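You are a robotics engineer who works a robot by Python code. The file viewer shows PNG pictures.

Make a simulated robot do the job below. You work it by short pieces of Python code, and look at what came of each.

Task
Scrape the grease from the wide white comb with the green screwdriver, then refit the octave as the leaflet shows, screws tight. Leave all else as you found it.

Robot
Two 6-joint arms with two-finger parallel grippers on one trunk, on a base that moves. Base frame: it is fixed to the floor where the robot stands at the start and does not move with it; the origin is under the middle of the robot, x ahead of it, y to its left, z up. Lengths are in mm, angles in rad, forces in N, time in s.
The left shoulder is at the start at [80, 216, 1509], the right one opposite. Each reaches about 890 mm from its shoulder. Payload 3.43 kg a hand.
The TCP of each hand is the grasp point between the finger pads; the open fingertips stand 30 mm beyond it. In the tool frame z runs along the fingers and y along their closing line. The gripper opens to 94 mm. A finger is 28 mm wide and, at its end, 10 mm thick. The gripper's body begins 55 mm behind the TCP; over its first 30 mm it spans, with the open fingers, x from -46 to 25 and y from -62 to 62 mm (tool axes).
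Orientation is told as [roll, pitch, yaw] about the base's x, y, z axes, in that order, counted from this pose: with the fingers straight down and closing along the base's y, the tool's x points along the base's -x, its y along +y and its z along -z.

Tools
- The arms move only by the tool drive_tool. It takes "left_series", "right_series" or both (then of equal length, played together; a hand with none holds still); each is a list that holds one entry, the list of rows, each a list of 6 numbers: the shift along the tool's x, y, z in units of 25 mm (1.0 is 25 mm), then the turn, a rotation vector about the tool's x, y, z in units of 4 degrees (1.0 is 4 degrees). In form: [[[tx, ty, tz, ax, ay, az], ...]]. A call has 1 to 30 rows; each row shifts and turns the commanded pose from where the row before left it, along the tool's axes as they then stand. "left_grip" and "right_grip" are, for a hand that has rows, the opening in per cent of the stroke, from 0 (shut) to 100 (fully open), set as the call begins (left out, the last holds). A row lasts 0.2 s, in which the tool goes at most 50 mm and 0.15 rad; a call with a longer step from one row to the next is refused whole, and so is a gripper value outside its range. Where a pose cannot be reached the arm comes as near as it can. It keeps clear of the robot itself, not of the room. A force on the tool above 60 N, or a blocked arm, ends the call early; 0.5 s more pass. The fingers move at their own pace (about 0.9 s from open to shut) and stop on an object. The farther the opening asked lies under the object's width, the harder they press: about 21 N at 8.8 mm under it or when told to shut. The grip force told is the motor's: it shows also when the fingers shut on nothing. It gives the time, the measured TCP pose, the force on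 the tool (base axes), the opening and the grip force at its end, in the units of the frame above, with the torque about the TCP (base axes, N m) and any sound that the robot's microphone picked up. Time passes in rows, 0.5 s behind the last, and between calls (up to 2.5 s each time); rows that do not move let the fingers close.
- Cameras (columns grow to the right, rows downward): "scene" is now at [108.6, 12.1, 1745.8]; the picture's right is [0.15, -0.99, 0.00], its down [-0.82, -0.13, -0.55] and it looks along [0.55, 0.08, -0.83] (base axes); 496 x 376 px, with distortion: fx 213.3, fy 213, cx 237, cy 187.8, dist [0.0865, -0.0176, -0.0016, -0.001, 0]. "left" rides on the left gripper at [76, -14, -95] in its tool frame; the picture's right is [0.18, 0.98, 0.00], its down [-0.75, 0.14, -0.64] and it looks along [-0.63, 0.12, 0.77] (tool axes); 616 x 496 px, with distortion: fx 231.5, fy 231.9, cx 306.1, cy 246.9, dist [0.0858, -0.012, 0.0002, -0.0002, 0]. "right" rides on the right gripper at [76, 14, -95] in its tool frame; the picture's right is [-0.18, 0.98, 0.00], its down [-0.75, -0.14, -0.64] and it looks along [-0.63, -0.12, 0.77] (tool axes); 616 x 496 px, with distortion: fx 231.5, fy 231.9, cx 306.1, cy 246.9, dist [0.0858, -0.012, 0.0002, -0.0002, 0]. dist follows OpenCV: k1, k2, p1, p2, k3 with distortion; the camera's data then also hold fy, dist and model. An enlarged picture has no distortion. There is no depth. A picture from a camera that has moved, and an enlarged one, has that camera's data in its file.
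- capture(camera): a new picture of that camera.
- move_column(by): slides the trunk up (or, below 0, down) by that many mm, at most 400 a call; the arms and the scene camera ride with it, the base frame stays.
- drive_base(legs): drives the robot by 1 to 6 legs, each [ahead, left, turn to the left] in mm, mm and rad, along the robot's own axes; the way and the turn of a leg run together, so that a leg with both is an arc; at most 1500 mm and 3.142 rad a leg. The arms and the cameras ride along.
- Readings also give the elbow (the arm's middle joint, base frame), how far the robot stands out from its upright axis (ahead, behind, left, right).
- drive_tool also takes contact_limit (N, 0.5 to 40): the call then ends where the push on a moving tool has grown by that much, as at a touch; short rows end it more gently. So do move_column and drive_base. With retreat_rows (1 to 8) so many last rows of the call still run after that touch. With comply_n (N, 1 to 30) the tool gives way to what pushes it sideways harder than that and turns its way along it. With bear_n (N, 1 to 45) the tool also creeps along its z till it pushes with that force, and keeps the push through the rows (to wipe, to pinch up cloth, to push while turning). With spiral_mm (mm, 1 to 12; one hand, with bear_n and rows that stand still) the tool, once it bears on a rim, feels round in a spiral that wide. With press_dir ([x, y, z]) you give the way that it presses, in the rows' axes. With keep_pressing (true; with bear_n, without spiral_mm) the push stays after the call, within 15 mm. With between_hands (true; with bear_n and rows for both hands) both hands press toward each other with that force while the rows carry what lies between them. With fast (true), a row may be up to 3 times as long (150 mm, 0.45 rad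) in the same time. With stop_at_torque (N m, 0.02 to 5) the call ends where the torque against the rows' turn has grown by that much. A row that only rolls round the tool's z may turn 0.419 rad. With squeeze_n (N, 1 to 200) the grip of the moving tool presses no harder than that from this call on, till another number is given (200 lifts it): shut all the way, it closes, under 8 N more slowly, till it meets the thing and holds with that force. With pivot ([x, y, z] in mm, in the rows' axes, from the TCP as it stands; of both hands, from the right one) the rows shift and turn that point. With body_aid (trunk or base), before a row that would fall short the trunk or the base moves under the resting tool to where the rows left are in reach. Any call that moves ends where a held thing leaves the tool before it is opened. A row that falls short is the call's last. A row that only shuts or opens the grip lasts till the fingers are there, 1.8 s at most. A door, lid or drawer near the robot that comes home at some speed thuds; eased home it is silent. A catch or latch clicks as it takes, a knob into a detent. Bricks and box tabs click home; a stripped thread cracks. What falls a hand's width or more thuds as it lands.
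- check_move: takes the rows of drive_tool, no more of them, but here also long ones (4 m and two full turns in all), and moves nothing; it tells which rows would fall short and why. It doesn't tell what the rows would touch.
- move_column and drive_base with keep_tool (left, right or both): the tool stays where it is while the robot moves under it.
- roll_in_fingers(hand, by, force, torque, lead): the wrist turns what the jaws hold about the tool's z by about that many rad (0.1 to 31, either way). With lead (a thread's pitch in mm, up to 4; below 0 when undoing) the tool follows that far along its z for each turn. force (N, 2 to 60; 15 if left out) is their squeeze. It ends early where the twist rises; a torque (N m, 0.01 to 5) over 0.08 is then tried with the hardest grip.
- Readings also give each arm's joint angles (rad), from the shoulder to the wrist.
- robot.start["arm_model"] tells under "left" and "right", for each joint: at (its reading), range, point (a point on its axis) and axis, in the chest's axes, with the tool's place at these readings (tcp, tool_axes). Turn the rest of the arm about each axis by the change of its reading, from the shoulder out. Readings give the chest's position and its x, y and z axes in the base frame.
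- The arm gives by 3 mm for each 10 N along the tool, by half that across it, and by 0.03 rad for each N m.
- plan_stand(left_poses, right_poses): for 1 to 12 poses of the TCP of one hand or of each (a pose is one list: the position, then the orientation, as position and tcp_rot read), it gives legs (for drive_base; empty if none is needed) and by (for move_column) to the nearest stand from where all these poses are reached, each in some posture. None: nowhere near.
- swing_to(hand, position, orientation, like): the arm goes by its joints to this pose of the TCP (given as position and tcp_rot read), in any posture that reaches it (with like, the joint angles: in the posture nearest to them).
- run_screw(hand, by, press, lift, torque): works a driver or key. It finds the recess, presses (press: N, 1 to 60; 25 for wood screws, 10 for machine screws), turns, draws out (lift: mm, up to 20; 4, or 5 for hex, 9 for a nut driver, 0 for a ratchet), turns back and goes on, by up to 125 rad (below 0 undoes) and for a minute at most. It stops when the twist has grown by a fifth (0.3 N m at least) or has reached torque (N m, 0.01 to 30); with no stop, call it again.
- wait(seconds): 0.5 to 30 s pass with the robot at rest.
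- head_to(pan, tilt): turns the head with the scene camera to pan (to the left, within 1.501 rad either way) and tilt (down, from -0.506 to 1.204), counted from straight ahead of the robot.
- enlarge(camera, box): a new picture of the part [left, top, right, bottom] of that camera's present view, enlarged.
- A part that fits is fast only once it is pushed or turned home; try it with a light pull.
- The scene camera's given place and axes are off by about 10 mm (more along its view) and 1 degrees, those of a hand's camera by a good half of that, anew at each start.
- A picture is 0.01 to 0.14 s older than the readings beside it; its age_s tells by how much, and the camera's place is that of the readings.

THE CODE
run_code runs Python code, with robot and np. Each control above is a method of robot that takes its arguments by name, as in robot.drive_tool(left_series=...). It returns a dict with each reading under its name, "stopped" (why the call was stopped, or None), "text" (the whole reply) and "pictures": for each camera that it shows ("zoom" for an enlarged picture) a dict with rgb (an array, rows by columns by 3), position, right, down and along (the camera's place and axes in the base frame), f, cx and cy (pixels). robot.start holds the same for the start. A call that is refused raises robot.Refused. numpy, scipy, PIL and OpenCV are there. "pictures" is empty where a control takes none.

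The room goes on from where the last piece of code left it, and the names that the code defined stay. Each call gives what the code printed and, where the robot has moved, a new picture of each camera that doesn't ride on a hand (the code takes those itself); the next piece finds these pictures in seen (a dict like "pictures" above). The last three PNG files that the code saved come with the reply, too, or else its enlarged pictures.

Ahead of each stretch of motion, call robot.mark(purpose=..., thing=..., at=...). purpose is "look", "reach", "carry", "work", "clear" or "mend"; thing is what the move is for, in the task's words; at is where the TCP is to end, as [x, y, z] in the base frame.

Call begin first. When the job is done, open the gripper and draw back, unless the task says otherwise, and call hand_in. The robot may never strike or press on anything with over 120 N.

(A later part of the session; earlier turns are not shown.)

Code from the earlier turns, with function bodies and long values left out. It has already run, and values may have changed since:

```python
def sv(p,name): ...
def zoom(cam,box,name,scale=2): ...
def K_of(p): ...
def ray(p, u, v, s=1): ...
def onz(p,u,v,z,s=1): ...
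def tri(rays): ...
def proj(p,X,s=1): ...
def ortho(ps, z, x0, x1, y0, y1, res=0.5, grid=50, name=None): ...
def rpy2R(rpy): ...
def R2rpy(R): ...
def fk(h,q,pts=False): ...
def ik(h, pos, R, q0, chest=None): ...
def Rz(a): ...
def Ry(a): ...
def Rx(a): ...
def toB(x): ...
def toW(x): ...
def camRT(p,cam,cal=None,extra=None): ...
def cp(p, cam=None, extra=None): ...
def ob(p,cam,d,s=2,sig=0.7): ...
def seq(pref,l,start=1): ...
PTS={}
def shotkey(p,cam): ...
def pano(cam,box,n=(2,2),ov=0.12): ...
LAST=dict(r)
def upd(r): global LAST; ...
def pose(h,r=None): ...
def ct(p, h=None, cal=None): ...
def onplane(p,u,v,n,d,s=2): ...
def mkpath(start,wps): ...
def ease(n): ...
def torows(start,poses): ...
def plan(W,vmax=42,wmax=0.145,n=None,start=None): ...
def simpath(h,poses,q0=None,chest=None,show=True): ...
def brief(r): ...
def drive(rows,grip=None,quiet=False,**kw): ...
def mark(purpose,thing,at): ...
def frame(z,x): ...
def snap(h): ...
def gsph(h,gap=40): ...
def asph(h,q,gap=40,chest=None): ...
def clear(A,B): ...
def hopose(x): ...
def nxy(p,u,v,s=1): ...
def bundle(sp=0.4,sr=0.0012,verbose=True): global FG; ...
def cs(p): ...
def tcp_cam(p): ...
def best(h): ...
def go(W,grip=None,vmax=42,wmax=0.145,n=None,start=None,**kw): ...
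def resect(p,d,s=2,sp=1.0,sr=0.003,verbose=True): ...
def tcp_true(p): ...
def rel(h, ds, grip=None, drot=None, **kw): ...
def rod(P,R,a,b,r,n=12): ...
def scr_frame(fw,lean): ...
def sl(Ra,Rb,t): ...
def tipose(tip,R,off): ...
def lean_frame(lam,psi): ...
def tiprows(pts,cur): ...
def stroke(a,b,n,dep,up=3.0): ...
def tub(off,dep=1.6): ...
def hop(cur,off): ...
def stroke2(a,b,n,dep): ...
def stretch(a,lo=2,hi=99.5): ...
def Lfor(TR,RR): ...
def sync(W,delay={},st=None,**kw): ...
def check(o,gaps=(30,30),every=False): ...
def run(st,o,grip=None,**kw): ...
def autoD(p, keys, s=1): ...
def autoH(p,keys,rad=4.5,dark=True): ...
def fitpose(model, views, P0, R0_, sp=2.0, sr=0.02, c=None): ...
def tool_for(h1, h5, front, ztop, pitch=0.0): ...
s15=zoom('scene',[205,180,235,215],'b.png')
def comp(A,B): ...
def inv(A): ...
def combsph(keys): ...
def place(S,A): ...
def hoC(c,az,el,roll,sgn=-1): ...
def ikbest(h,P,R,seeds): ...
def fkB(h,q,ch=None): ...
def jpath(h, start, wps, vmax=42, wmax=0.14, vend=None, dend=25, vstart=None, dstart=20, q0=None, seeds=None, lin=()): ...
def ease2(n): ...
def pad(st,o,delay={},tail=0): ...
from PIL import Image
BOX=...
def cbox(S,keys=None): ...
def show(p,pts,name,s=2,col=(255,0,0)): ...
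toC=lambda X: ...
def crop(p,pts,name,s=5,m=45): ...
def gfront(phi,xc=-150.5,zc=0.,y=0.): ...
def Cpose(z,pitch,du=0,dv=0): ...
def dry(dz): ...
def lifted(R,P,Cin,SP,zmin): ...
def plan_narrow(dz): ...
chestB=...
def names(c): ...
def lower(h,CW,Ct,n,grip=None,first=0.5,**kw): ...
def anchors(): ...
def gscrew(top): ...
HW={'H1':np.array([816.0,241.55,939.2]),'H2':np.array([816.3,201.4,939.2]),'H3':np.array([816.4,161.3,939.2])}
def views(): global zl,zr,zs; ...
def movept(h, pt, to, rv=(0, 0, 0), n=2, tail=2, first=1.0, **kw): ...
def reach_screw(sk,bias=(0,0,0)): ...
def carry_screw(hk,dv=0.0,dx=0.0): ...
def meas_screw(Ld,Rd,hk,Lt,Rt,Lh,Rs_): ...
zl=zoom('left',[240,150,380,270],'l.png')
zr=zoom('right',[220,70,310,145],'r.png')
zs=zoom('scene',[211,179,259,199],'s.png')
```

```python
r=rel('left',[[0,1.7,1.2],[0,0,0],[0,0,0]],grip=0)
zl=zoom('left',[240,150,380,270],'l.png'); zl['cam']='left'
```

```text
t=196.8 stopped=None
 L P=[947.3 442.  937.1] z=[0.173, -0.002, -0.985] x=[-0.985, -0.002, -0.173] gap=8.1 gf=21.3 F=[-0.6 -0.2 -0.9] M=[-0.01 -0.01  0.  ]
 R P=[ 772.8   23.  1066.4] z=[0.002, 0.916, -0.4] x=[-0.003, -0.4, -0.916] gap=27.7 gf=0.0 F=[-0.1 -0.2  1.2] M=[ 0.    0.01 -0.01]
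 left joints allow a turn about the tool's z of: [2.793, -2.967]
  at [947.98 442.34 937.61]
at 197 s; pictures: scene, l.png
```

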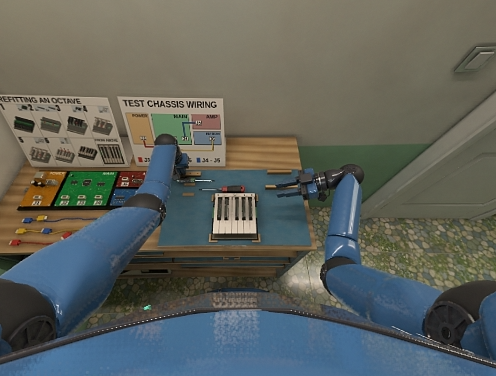

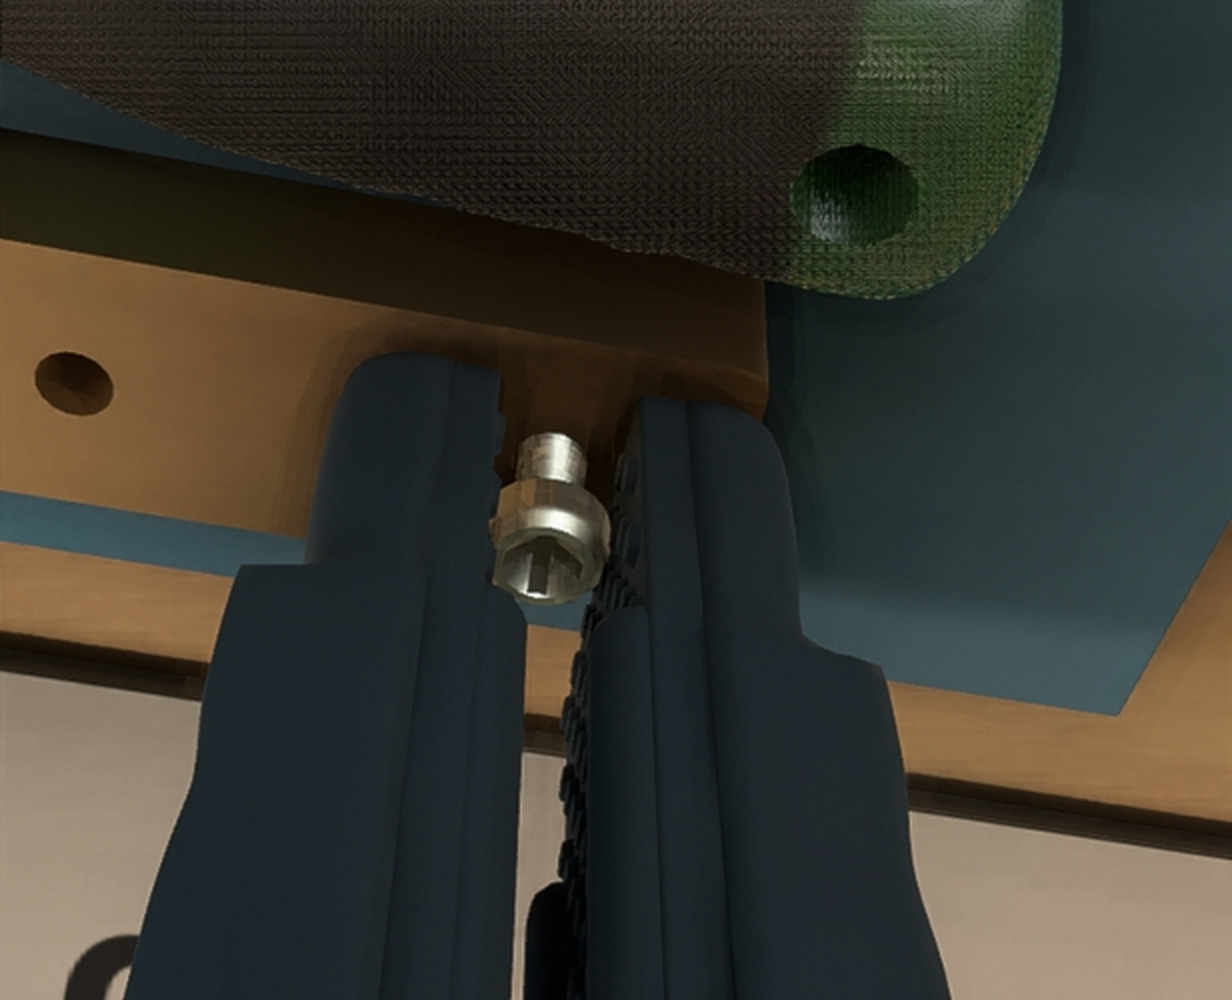

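```python
HW['H3']=np.array([816.1,161.4,939.2])
r=carry_screw('H3',dv=0.0,dx=0.3)
views()
```

```text
[[948.0, 442.0, 939.0], [948.0, 442.0, 945.0], [947.0, 441.0, 963.0], [934.0, 412.0, 982.0], [918.0, 376.0, 989.0], [900.0, 340.0, 992.0], [883.0, 305.0, 995.0], [866.0, 268.0, 997.0], [849.0, 233.0, 998.0], [832.0, 196.0, 998.0], [819.0, 169.0, 993.0], [816.0, 161.0, 991.0], [816.0, 161.0, 991.0], [816.0, 161.0, 991.0]]
t=199.7 stopped=None
 L P=[814.7 162.3 991.8] z=[0.169, 0.002, -0.986] x=[-0.986, 0.005, -0.169] gap=8.0 gf=20.8 F=[-0.2 -0.1 -0.2] M=[-0.02  0.03 -0.03]
 R P=[ 773.    22.9 1066.2] z=[0.002, 0.916, -0.4] x=[-0.003, -0.4, -0.916] gap=27.7 gf=0.1 F=[ 0.6 -0.9 -0.2] M=[-0.05 -0.03 -0.01]
 left joints allow a turn about the tool's z of: [3.491, -2.443]
  at left [814.41 163.2  992.31] err [-1.38  1.8   1.62] [0.002, 0.003, -0.003]
at 200 s; pictures: scene, l.png, r.png, s.png
```

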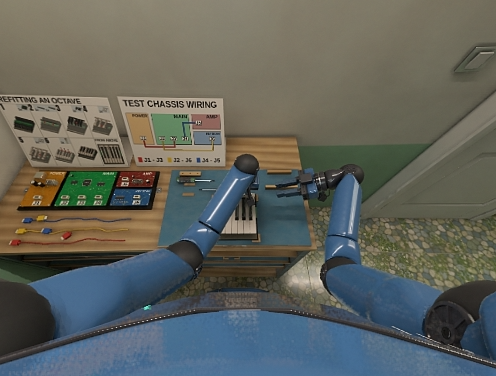

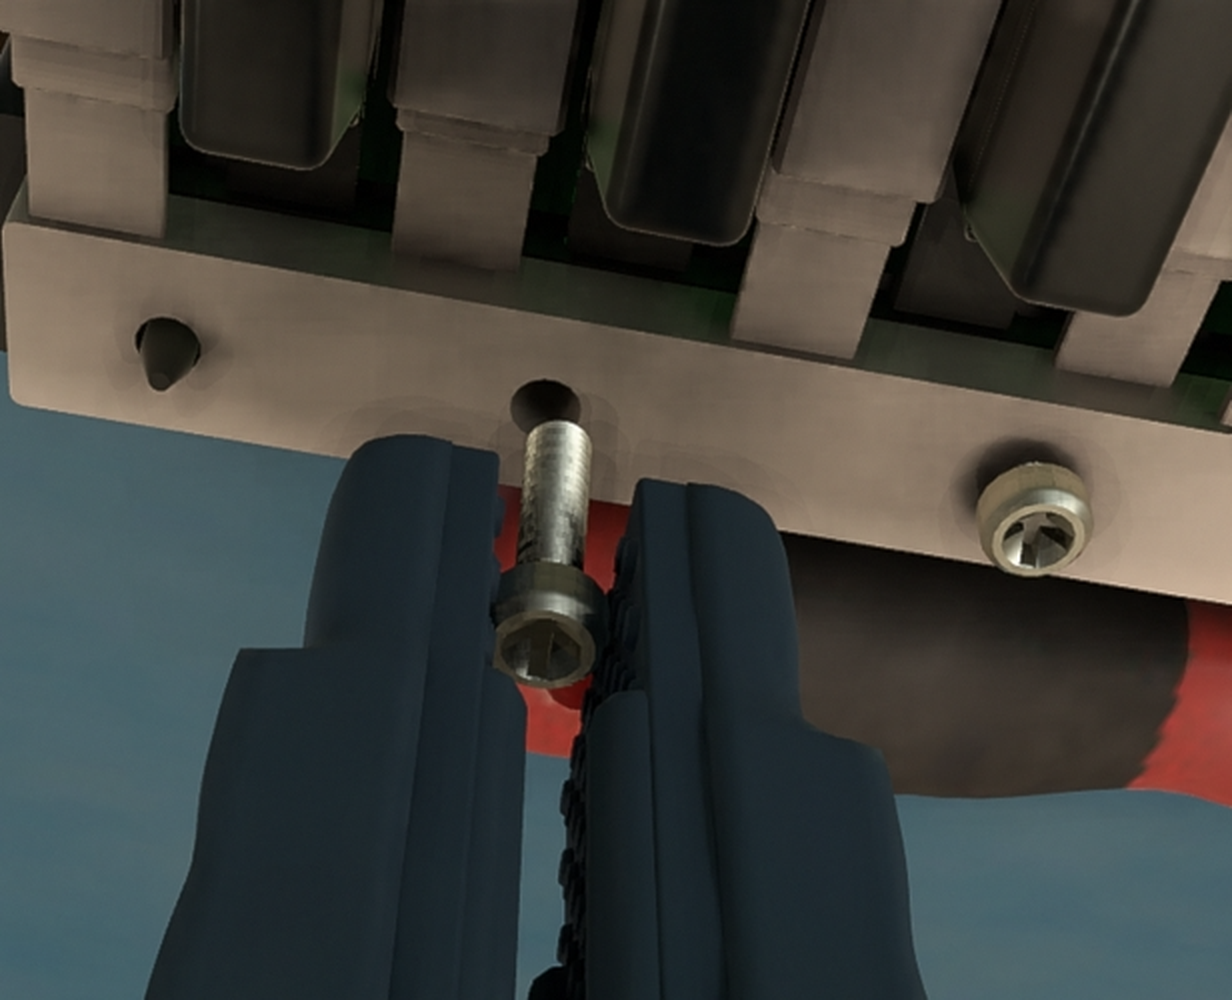

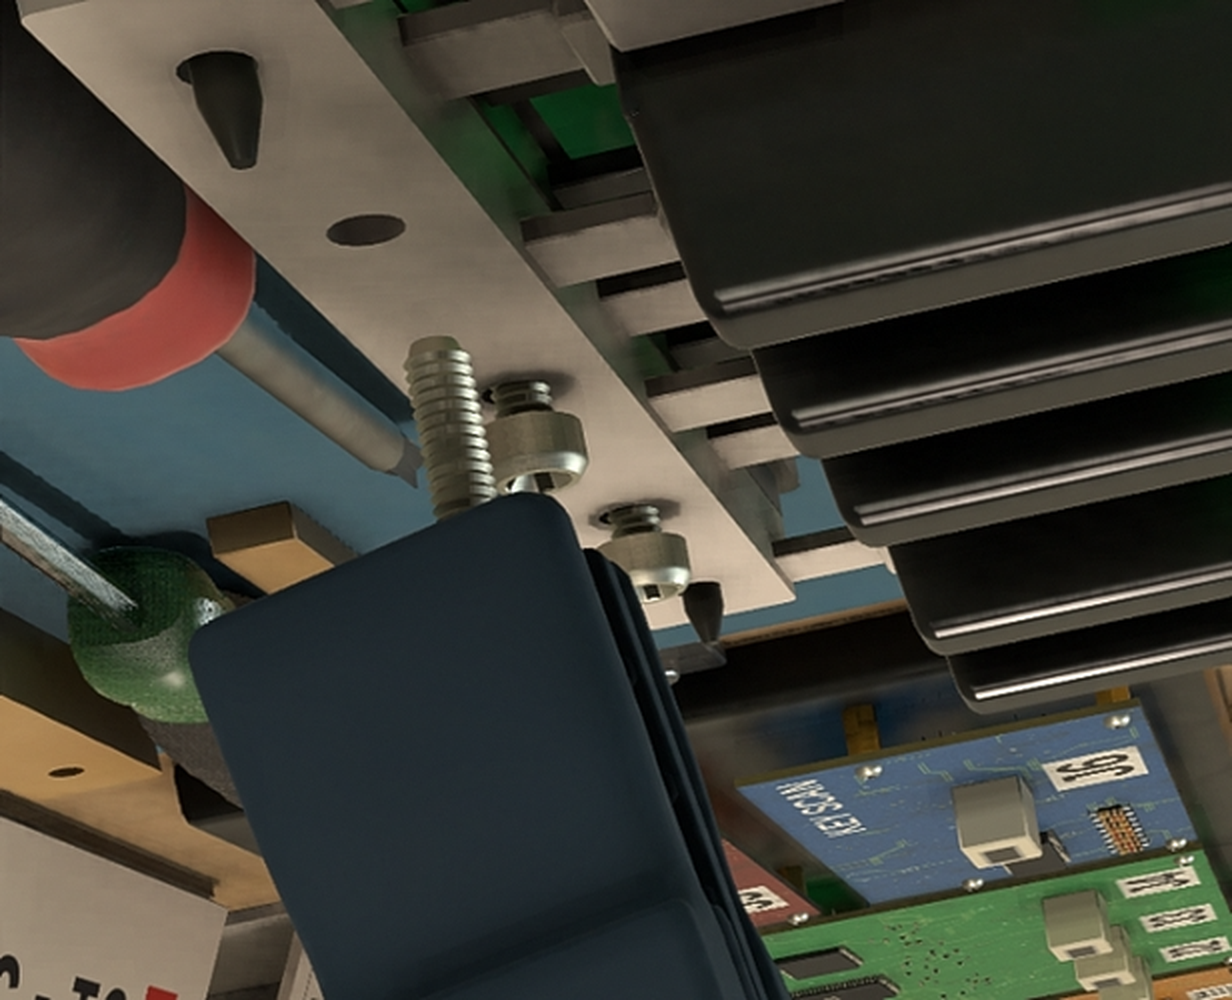

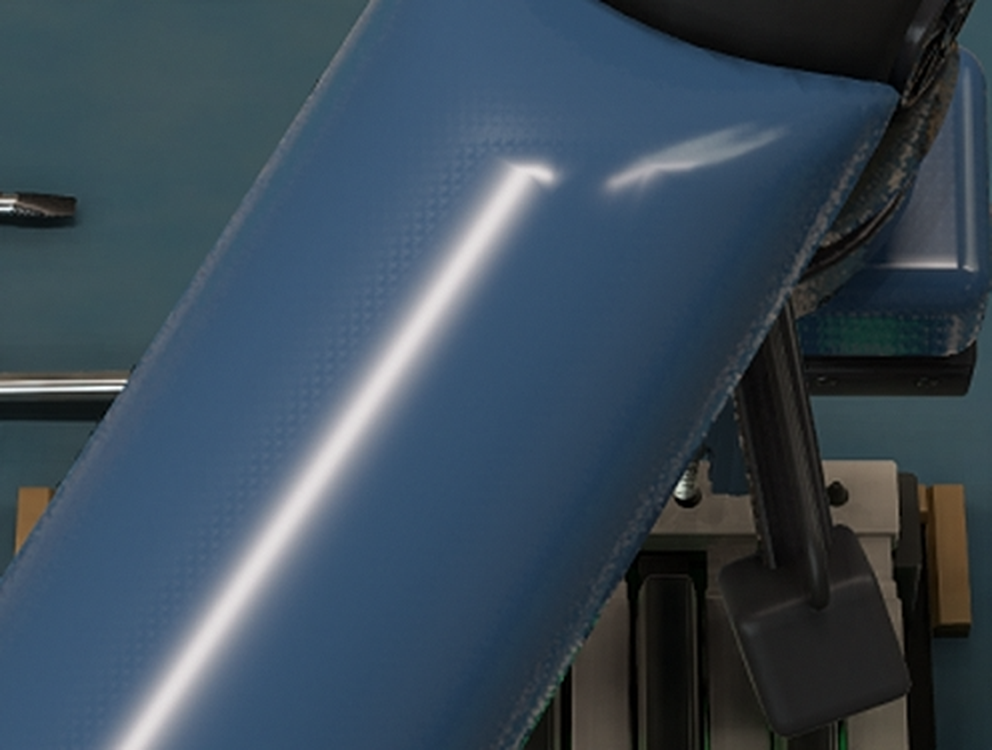

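```python
hole,tip,lean=meas_screw({'w4':(545,408),'PT2':(160,381)},{'w4':(366,230),'PT2':(242,163),'PT1':(712,641)},'w4',(558,448),(437,357),(545,651),(463,497))
d_=hole-tip
r=movept('left',tip+[0,0,-0.8],hole+[-0.25-0.3*d_[0],-0.25*d_[1],1.5],rv=(0,-0.012,0),n=2)
views()
```

```text
hole [816.18 161.41 939.4 ] 0.02 tip [813.31 162.37 947.94] 0.16 d [-2.87  0.96  8.55] lean u 0.006 0.008 lean v 0.003
t=200.6 stopped=None
 L P=[817.2 160.4 985.9] z=[0.186, 0.0, -0.983] x=[-0.983, 0.005, -0.186] gap=8.0 gf=21.1 F=[-0.7 -0.5  0.8] M=[ 0.03 -0.01 -0.02]
 R P=[ 772.7   22.8 1066.3] z=[0.002, 0.916, -0.4] x=[-0.003, -0.4, -0.916] gap=27.7 gf=0.0 F=[ 0.5 -0.2 -0.8] M=[ 0.01  0.03 -0.01]
 left joints allow a turn about the tool's z of: [3.491, -2.443]
  at left [816.41 160.8  985.14] err [ 0.78 -1.68 -0.93] [-0.001, -0.004, -0.0]
at 201 s; pictures: scene, l.png, r.png, s.png
```

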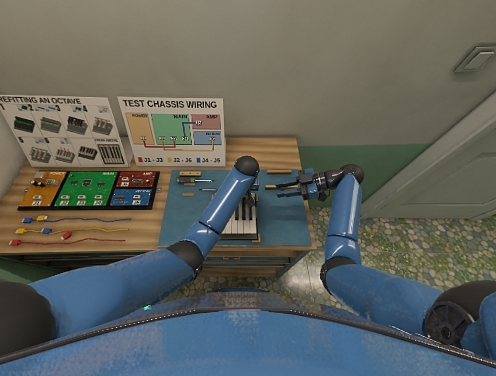

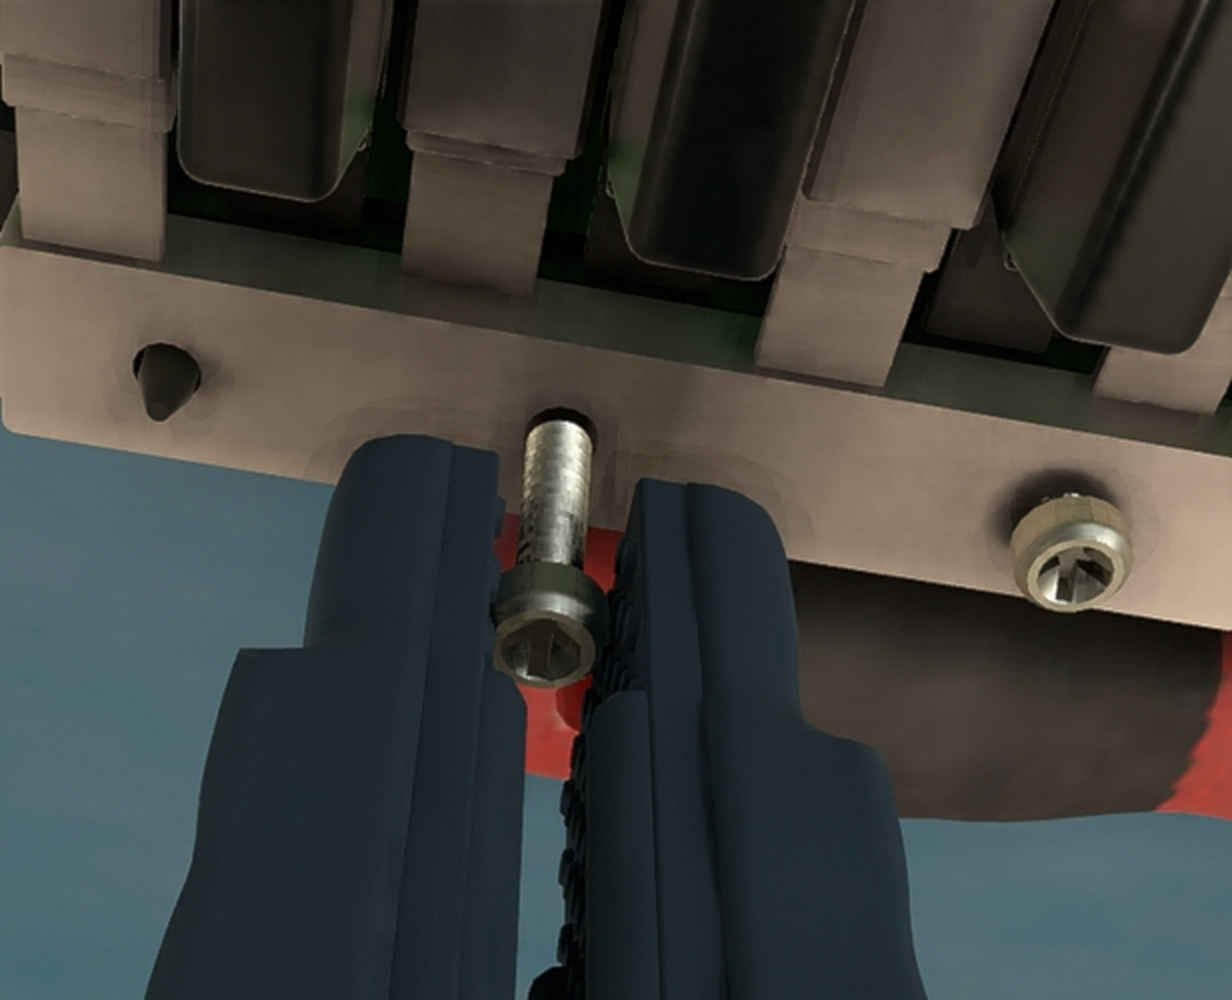

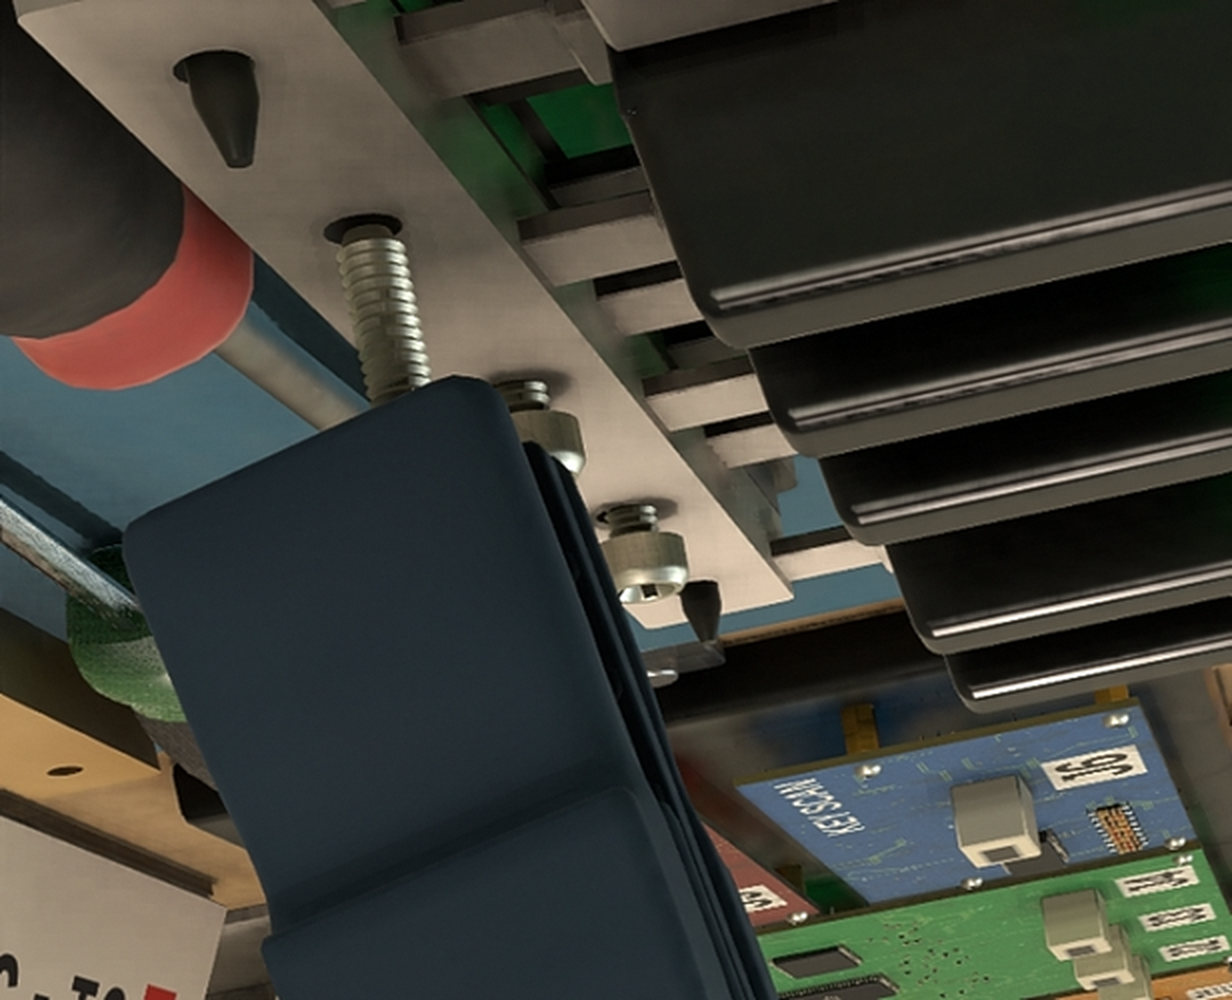

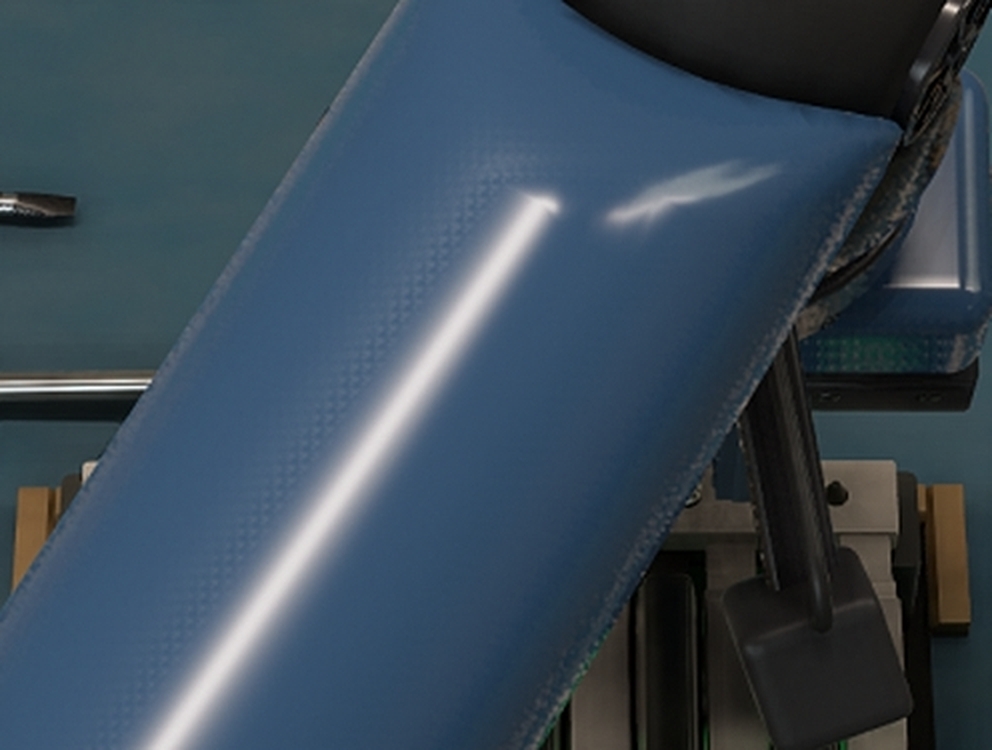

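```python
hole,tip,lean=meas_screw({'w4':(561,437),'PT2':(158,412)},{'w4':(363,229),'PT2':(238,162),'PT1':(710,640)},'w4',(558,448),(371,247),(545,651),(398,385))
dz=tip[2]-0.8-hole[2]+13.5
mark('carry','screw',best('left')[0]+[0,0,-dz])
r=rel('left',[[0,0.05,-dz/6]]*6+[[0,0,0]],contact_limit=4)
views()
```

```text
hole [816.14 161.4  939.4 ] 0.04 tip [815.94 161.22 940.77] 0.15 d [-0.2  -0.18  1.37] lean u -0.0 -0.011 lean v 0.002
t=202.2 stopped=None
 L P=[815.7 160.5 972.2] z=[0.184, 0.0, -0.983] x=[-0.983, 0.005, -0.184] gap=8.0 gf=21.1 F=[-0.2 -0.1 -0.1] M=[-0.05  0.02 -0.01]
 R P=[ 772.8   22.8 1066.3] z=[0.002, 0.916, -0.4] x=[-0.003, -0.4, -0.916] gap=27.7 gf=0.1 F=[-0.2  0.3 -0.5] M=[ 0.01  0.01 -0.02]
 left joints allow a turn about the tool's z of: [3.491, -2.443]
  at [815.46 160.87 972.34]
at 202 s; pictures: scene, l.png, r.png, s.png
```

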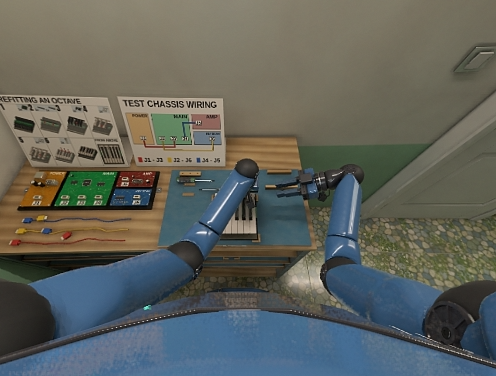

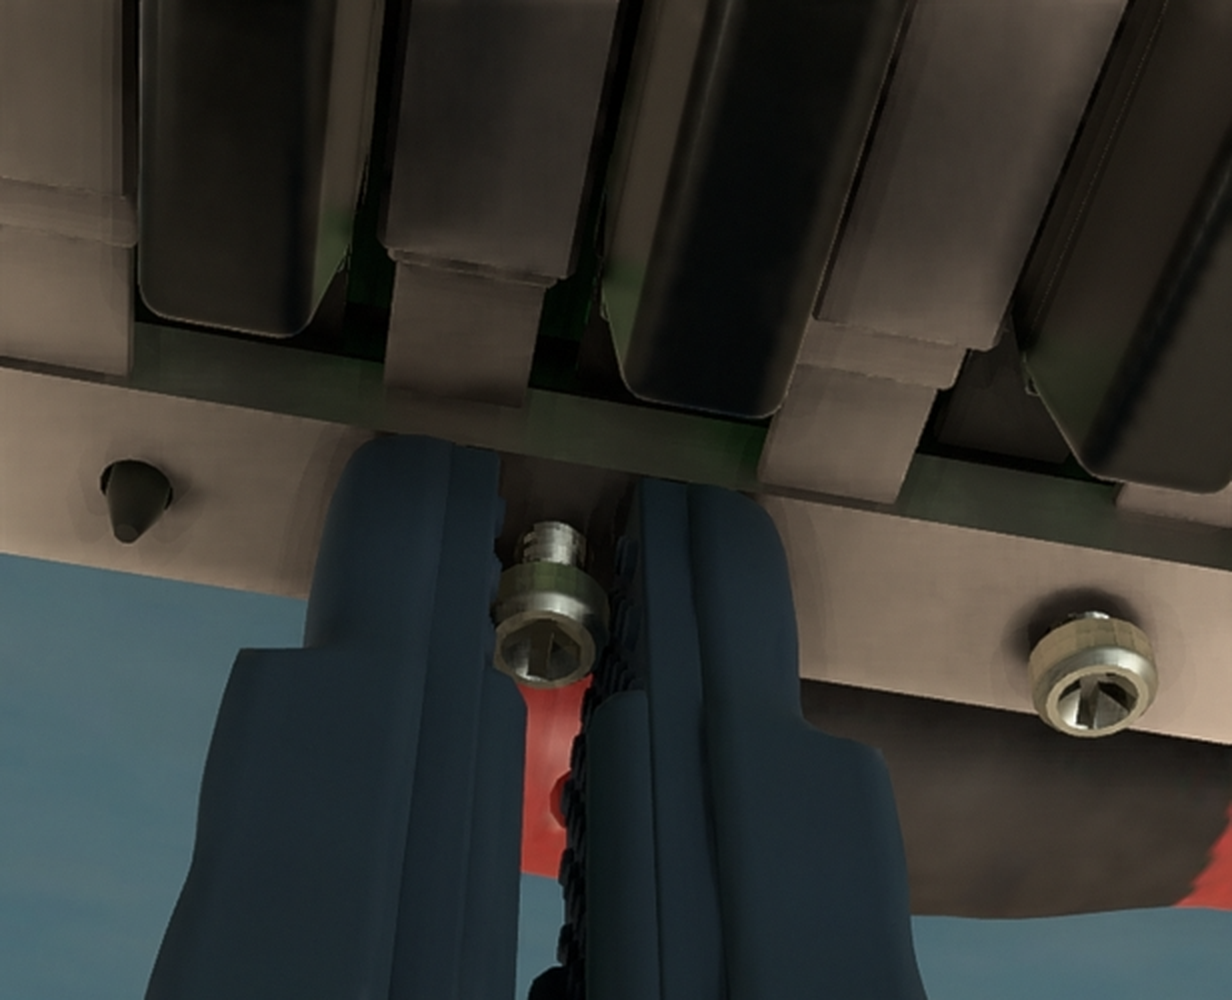

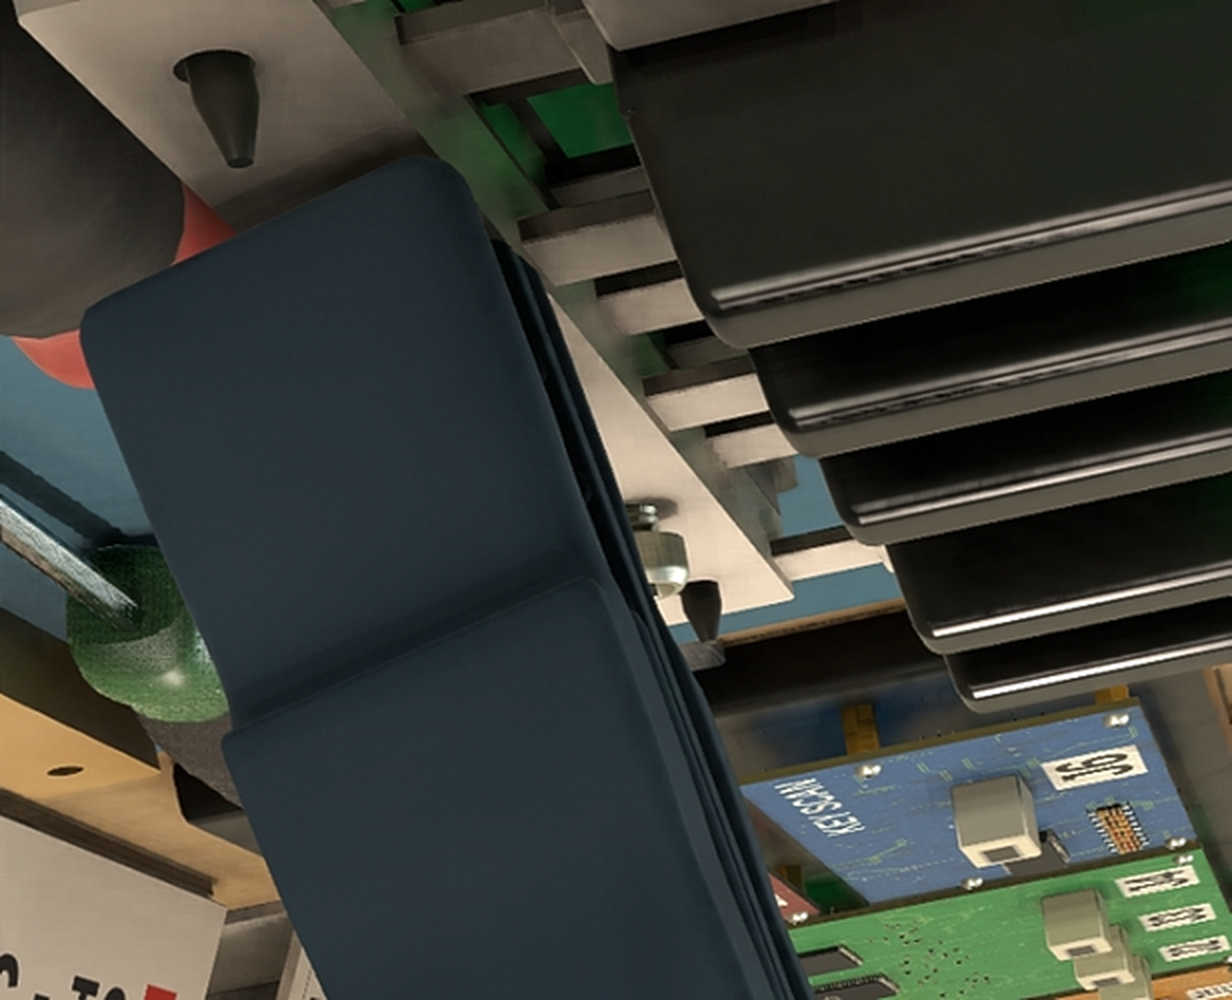

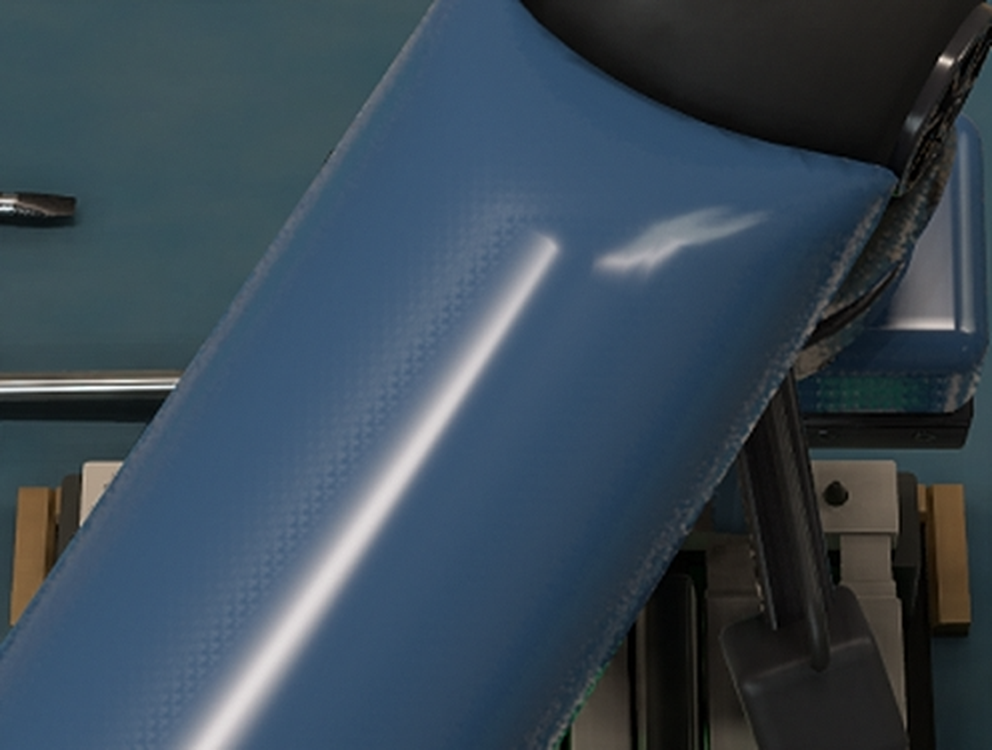

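```python
ch=chestB(); Rv=np.diag([-1.,1,-1])
RvR=frame([0,0,-1],[0,-1,0]); RvL=frame([0,0,-1],[0,1,0])
for du,dv in((0,0),(-40,0),(-60,0),(-80,0),(-100,0),(0,-100),(0,-150),(-40,-100),(-50,-120),(-60,-80)):
    c2=(ch[0]+[du,dv,0],ch[1]); s='%d %d'%(du,dv)
    for z in(1110,1130):
        for v in(161.7,241.6):
            qq,e=ik('right',[816,v,z],RvR,[-0.5,0.3,0,1.4,0,-1.9,-1],c2); s+=' | %d,%d e%.0f q6 %.2f'%(z,v,e,qq[5])
    qq,e=ik('left',[865,243,927],RvL,[-0.3,0.5,0,0.9,0,-1.4,-1.2],c2); s+=' || L pick e%.0f q4 %.2f'%(e,qq[3])
    print(s)
q=cs(s15)
print(LAST['stands out'],chestB()[0])
```

```text
0 0 | 1110,161 e12 q6 -2.01 | 1110,241 e0 q6 -2.00 | 1130,161 e23 q6 -2.01 | 1130,241 e9 q6 -2.01 || L pick e0 q4 0.92
-40 0 | 1110,161 e0 q6 -2.00 | 1110,241 e0 q6 -1.92 | 1130,161 e9 q6 -2.01 | 1130,241 e0 q6 -1.97 || L pick e0 q4 0.56
-60 0 | 1110,161 e0 q6 -1.96 | 1110,241 e0 q6 -1.88 | 1130,161 e0 q6 -2.01 | 1130,241 e0 q6 -1.93 || L pick e5 q4 0.22
-80 0 | 1110,161 e0 q6 -1.91 | 1110,241 e0 q6 -1.82 | 1130,161 e0 q6 -1.96 | 1130,241 e0 q6 -1.88 || L pick e17 q4 0.22
-100 0 | 1110,161 e0 q6 -1.86 | 1110,241 e0 q6 -1.76 | 1130,161 e0 q6 -1.91 | 1130,241 e0 q6 -1.82 || L pick e30 q4 0.22
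0 -100 | 1110,161 e0 q6 -1.97 | 1110,241 e0 q6 -1.86 | 1130,161 e4 q6 -2.01 | 1130,241 e0 q6 -1.91 || L pick e0 q4 1.05
0 -150 | 1110,161 e0 q6 -1.91 | 1110,241 e0 q6 -1.75 | 1130,161 e0 q6 -1.96 | 1130,241 e0 q6 -1.80 || L pick e0 q4 1.07
-40 -100 | 1110,161 e0 q6 -1.90 | 1110,241 e0 q6 -1.75 | 1130,161 e0 q6 -1.95 | 1130,241 e0 q6 -1.81 || L pick e0 q4 0.78
-50 -120 | 1110,161 e0 q6 -1.84 | 1110,241 e0 q6 -1.66 | 1130,161 e0 q6 -1.90 | 1130,241 e0 q6 -1.72 || L pick e0 q4 0.70
-60 -80 | 1110,161 e0 q6 -1.88 | 1110,241 e0 q6 -1.74 | 1130,161 e0 q6 -1.93 | 1130,241 e0 q6 -1.79 || L pick e0 q4 0.52
[561.0, 396.0, 311.0, 406.0] [ 289.4  186.  1508.8]
at 202 s; pictures: none, as the robot has not moved
```

```python
q=cp(zs)
for nm,uv,z in(('butt',(698,379),909),('front',(220,384),905.5),('neck',(330,382),906),('neck back',(330,323),906),('neck front',(330,440),906),('fat back',(560,300),908.5),('fat front',(560,457),908.5),('shaft',(5,385),902)):
    print(nm,onz(q,*uv,z,2))
print(PTS['rtip'])
```

```text
butt [861.15 157.8  909.  ]
front [861.88 260.18 905.5 ]
neck [862.1  236.56 906.  ]
neck back [876.77 236.96 906.  ]
neck front [847.89 236.18 906.  ]
fat back [881.07 187.28 908.5 ]
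fat front [842.42 187.25 908.5 ]
shaft [863.61 306.82 902.  ]
[864.69 362.17 897.34]
at 202 s; pictures: none, as the robot has not moved
```

```python
RED0=np.array([862.5,245,905.0]); aRED=np.array([0.02,1,-0.062]); aRED/=np.linalg.norm(aRED)
zL=frame(aRED,[0,0,-1])[:,0]; RLred=frame(zL,aRED); gLr=(RED0-20*zL,RLred); print(gLr)
st={h:best(h) for h in('left','right')}; Pa,Ra=st['left']
hov=(gLr[0]-zL*58,RLred)
oL=jpath('left',st['left'],[(Pa+[0,0,19],Ra),((Pa+hov[0])/2+[4,0,20],sl(Ra,RLred,0.5)),hov],vstart=10,dstart=10,lin=(0,))
o=pad(st,{'left':oL,'right':[st['right']]},delay={'left':3},tail=0)
QL,QR=check(o,(20,28)); BOX['scr']=([810,155,930],[822,248,948])
print([(np.round(A[0]).tolist(),cbox(asph('left',q_,20),['bk','red','scr','pins','green'])) for A,q_ in zip(o['left'],QL)])
mark('reach','red screwdriver',hov[0]); r=run(st,{'left':o['left']},grip={'left':20})
zr=zoom('right',[220,70,310,145],'r.png'); zr['cam']='right'
pl=snap('left'); Image.fromarray(pl['rgb']).resize((1232,992),Image.LANCZOS).save('l.png')
zs=zoom('scene',[211,179,259,199],'s.png'); zs['cam']='scene'
```

```text
(array([862.52, 246.24, 924.96]), array([[ 0.02,  1.  , -0.  ],
       [ 1.  , -0.02, -0.06],
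       [-0.06, -0.  , -1.  ]]))
left rows 17 worst 0.0 max dq 0.16 end [-0.27  0.46  0.    1.19  0.06 -1.63 -1.31] | min [-0.53  0.33  0.    1.19 -0.09 -1.63 -1.31] max [-0.27  0.46  0.    1.39  0.06 -1.51  0.53]
right rows 17 worst 0.0 max dq 0.0 end [ 0.32  0.2   0.    1.45  1.16 -1.89 -1.63] | min [ 0.32  0.2   0.    1.45  1.16 -1.89 -1.63] max [ 0.32  0.2   0.    1.45  1.16 -1.89 -1.63]
clear [42, 42, 42, 43, 45, 54, 62, 68, 76, 84, 93, 102, 113, 124, 136, 148, 155]
[([815.0, 161.0, 972.0], (-6, 'scr')), ([815.0, 161.0, 972.0], (-6, 'scr')), ([815.0, 161.0, 972.0], (-6, 'scr')), ([815.0, 161.0, 978.0], (-1, 'scr')), ([816.0, 164.0, 993.0], (14, 'scr')), ([820.0, 171.0, 994.0], (14, 'scr')), ([825.0, 178.0, 995.0], (15, 'scr')), ([830.0, 186.0, 995.0], (16, 'scr')), ([835.0, 193.0, 996.0], (17, 'scr')), ([840.0, 201.0, 997.0], (18, 'scr')), ([845.0, 209.0, 998.0], (20, 'scr')), ([850.0, 216.0, 997.0], (21, 'scr')), ([853.0, 224.0, 996.0], (21, 'scr')), ([856.0, 231.0, 993.0], (21, 'scr')), ([859.0, 239.0, 989.0], (21, 'scr')), ([861.0, 246.0, 985.0], (21, 'scr')), ([863.0, 250.0, 983.0], (21, 'scr'))]
t=206.4 stopped=None
 L P=[863.1 251.5 980.8] z=[-0.007, -0.063, -0.998] x=[0.02, 0.998, -0.063] gap=20.3 gf=0.1 F=[-0.  -0.2 -0.7] M=[ 0.02 -0.02  0.03]
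 R P=[ 772.9   22.8 1066.2] z=[0.002, 0.916, -0.4] x=[-0.003, -0.4, -0.916] gap=27.7 gf=0.1 F=[ 0.5 -0.6 -0.3] M=[ 0.02 -0.03 -0.01]
 left joints allow a turn about the tool's z of: [1.571, -4.189]
  at left [863.69 251.24 980.33] err [ 1.1   1.41 -2.52] [-0.002, 0.005, 0.0]
left mount by reading [ 76.12 -13.54 -94.  ] by joints [ 76.3  -13.03 -93.69] rot [-1.42  1.4  -0.02] [-0.79  1.83 -1.62]
at 206 s; pictures: scene, r.png, l.png, s.png
```

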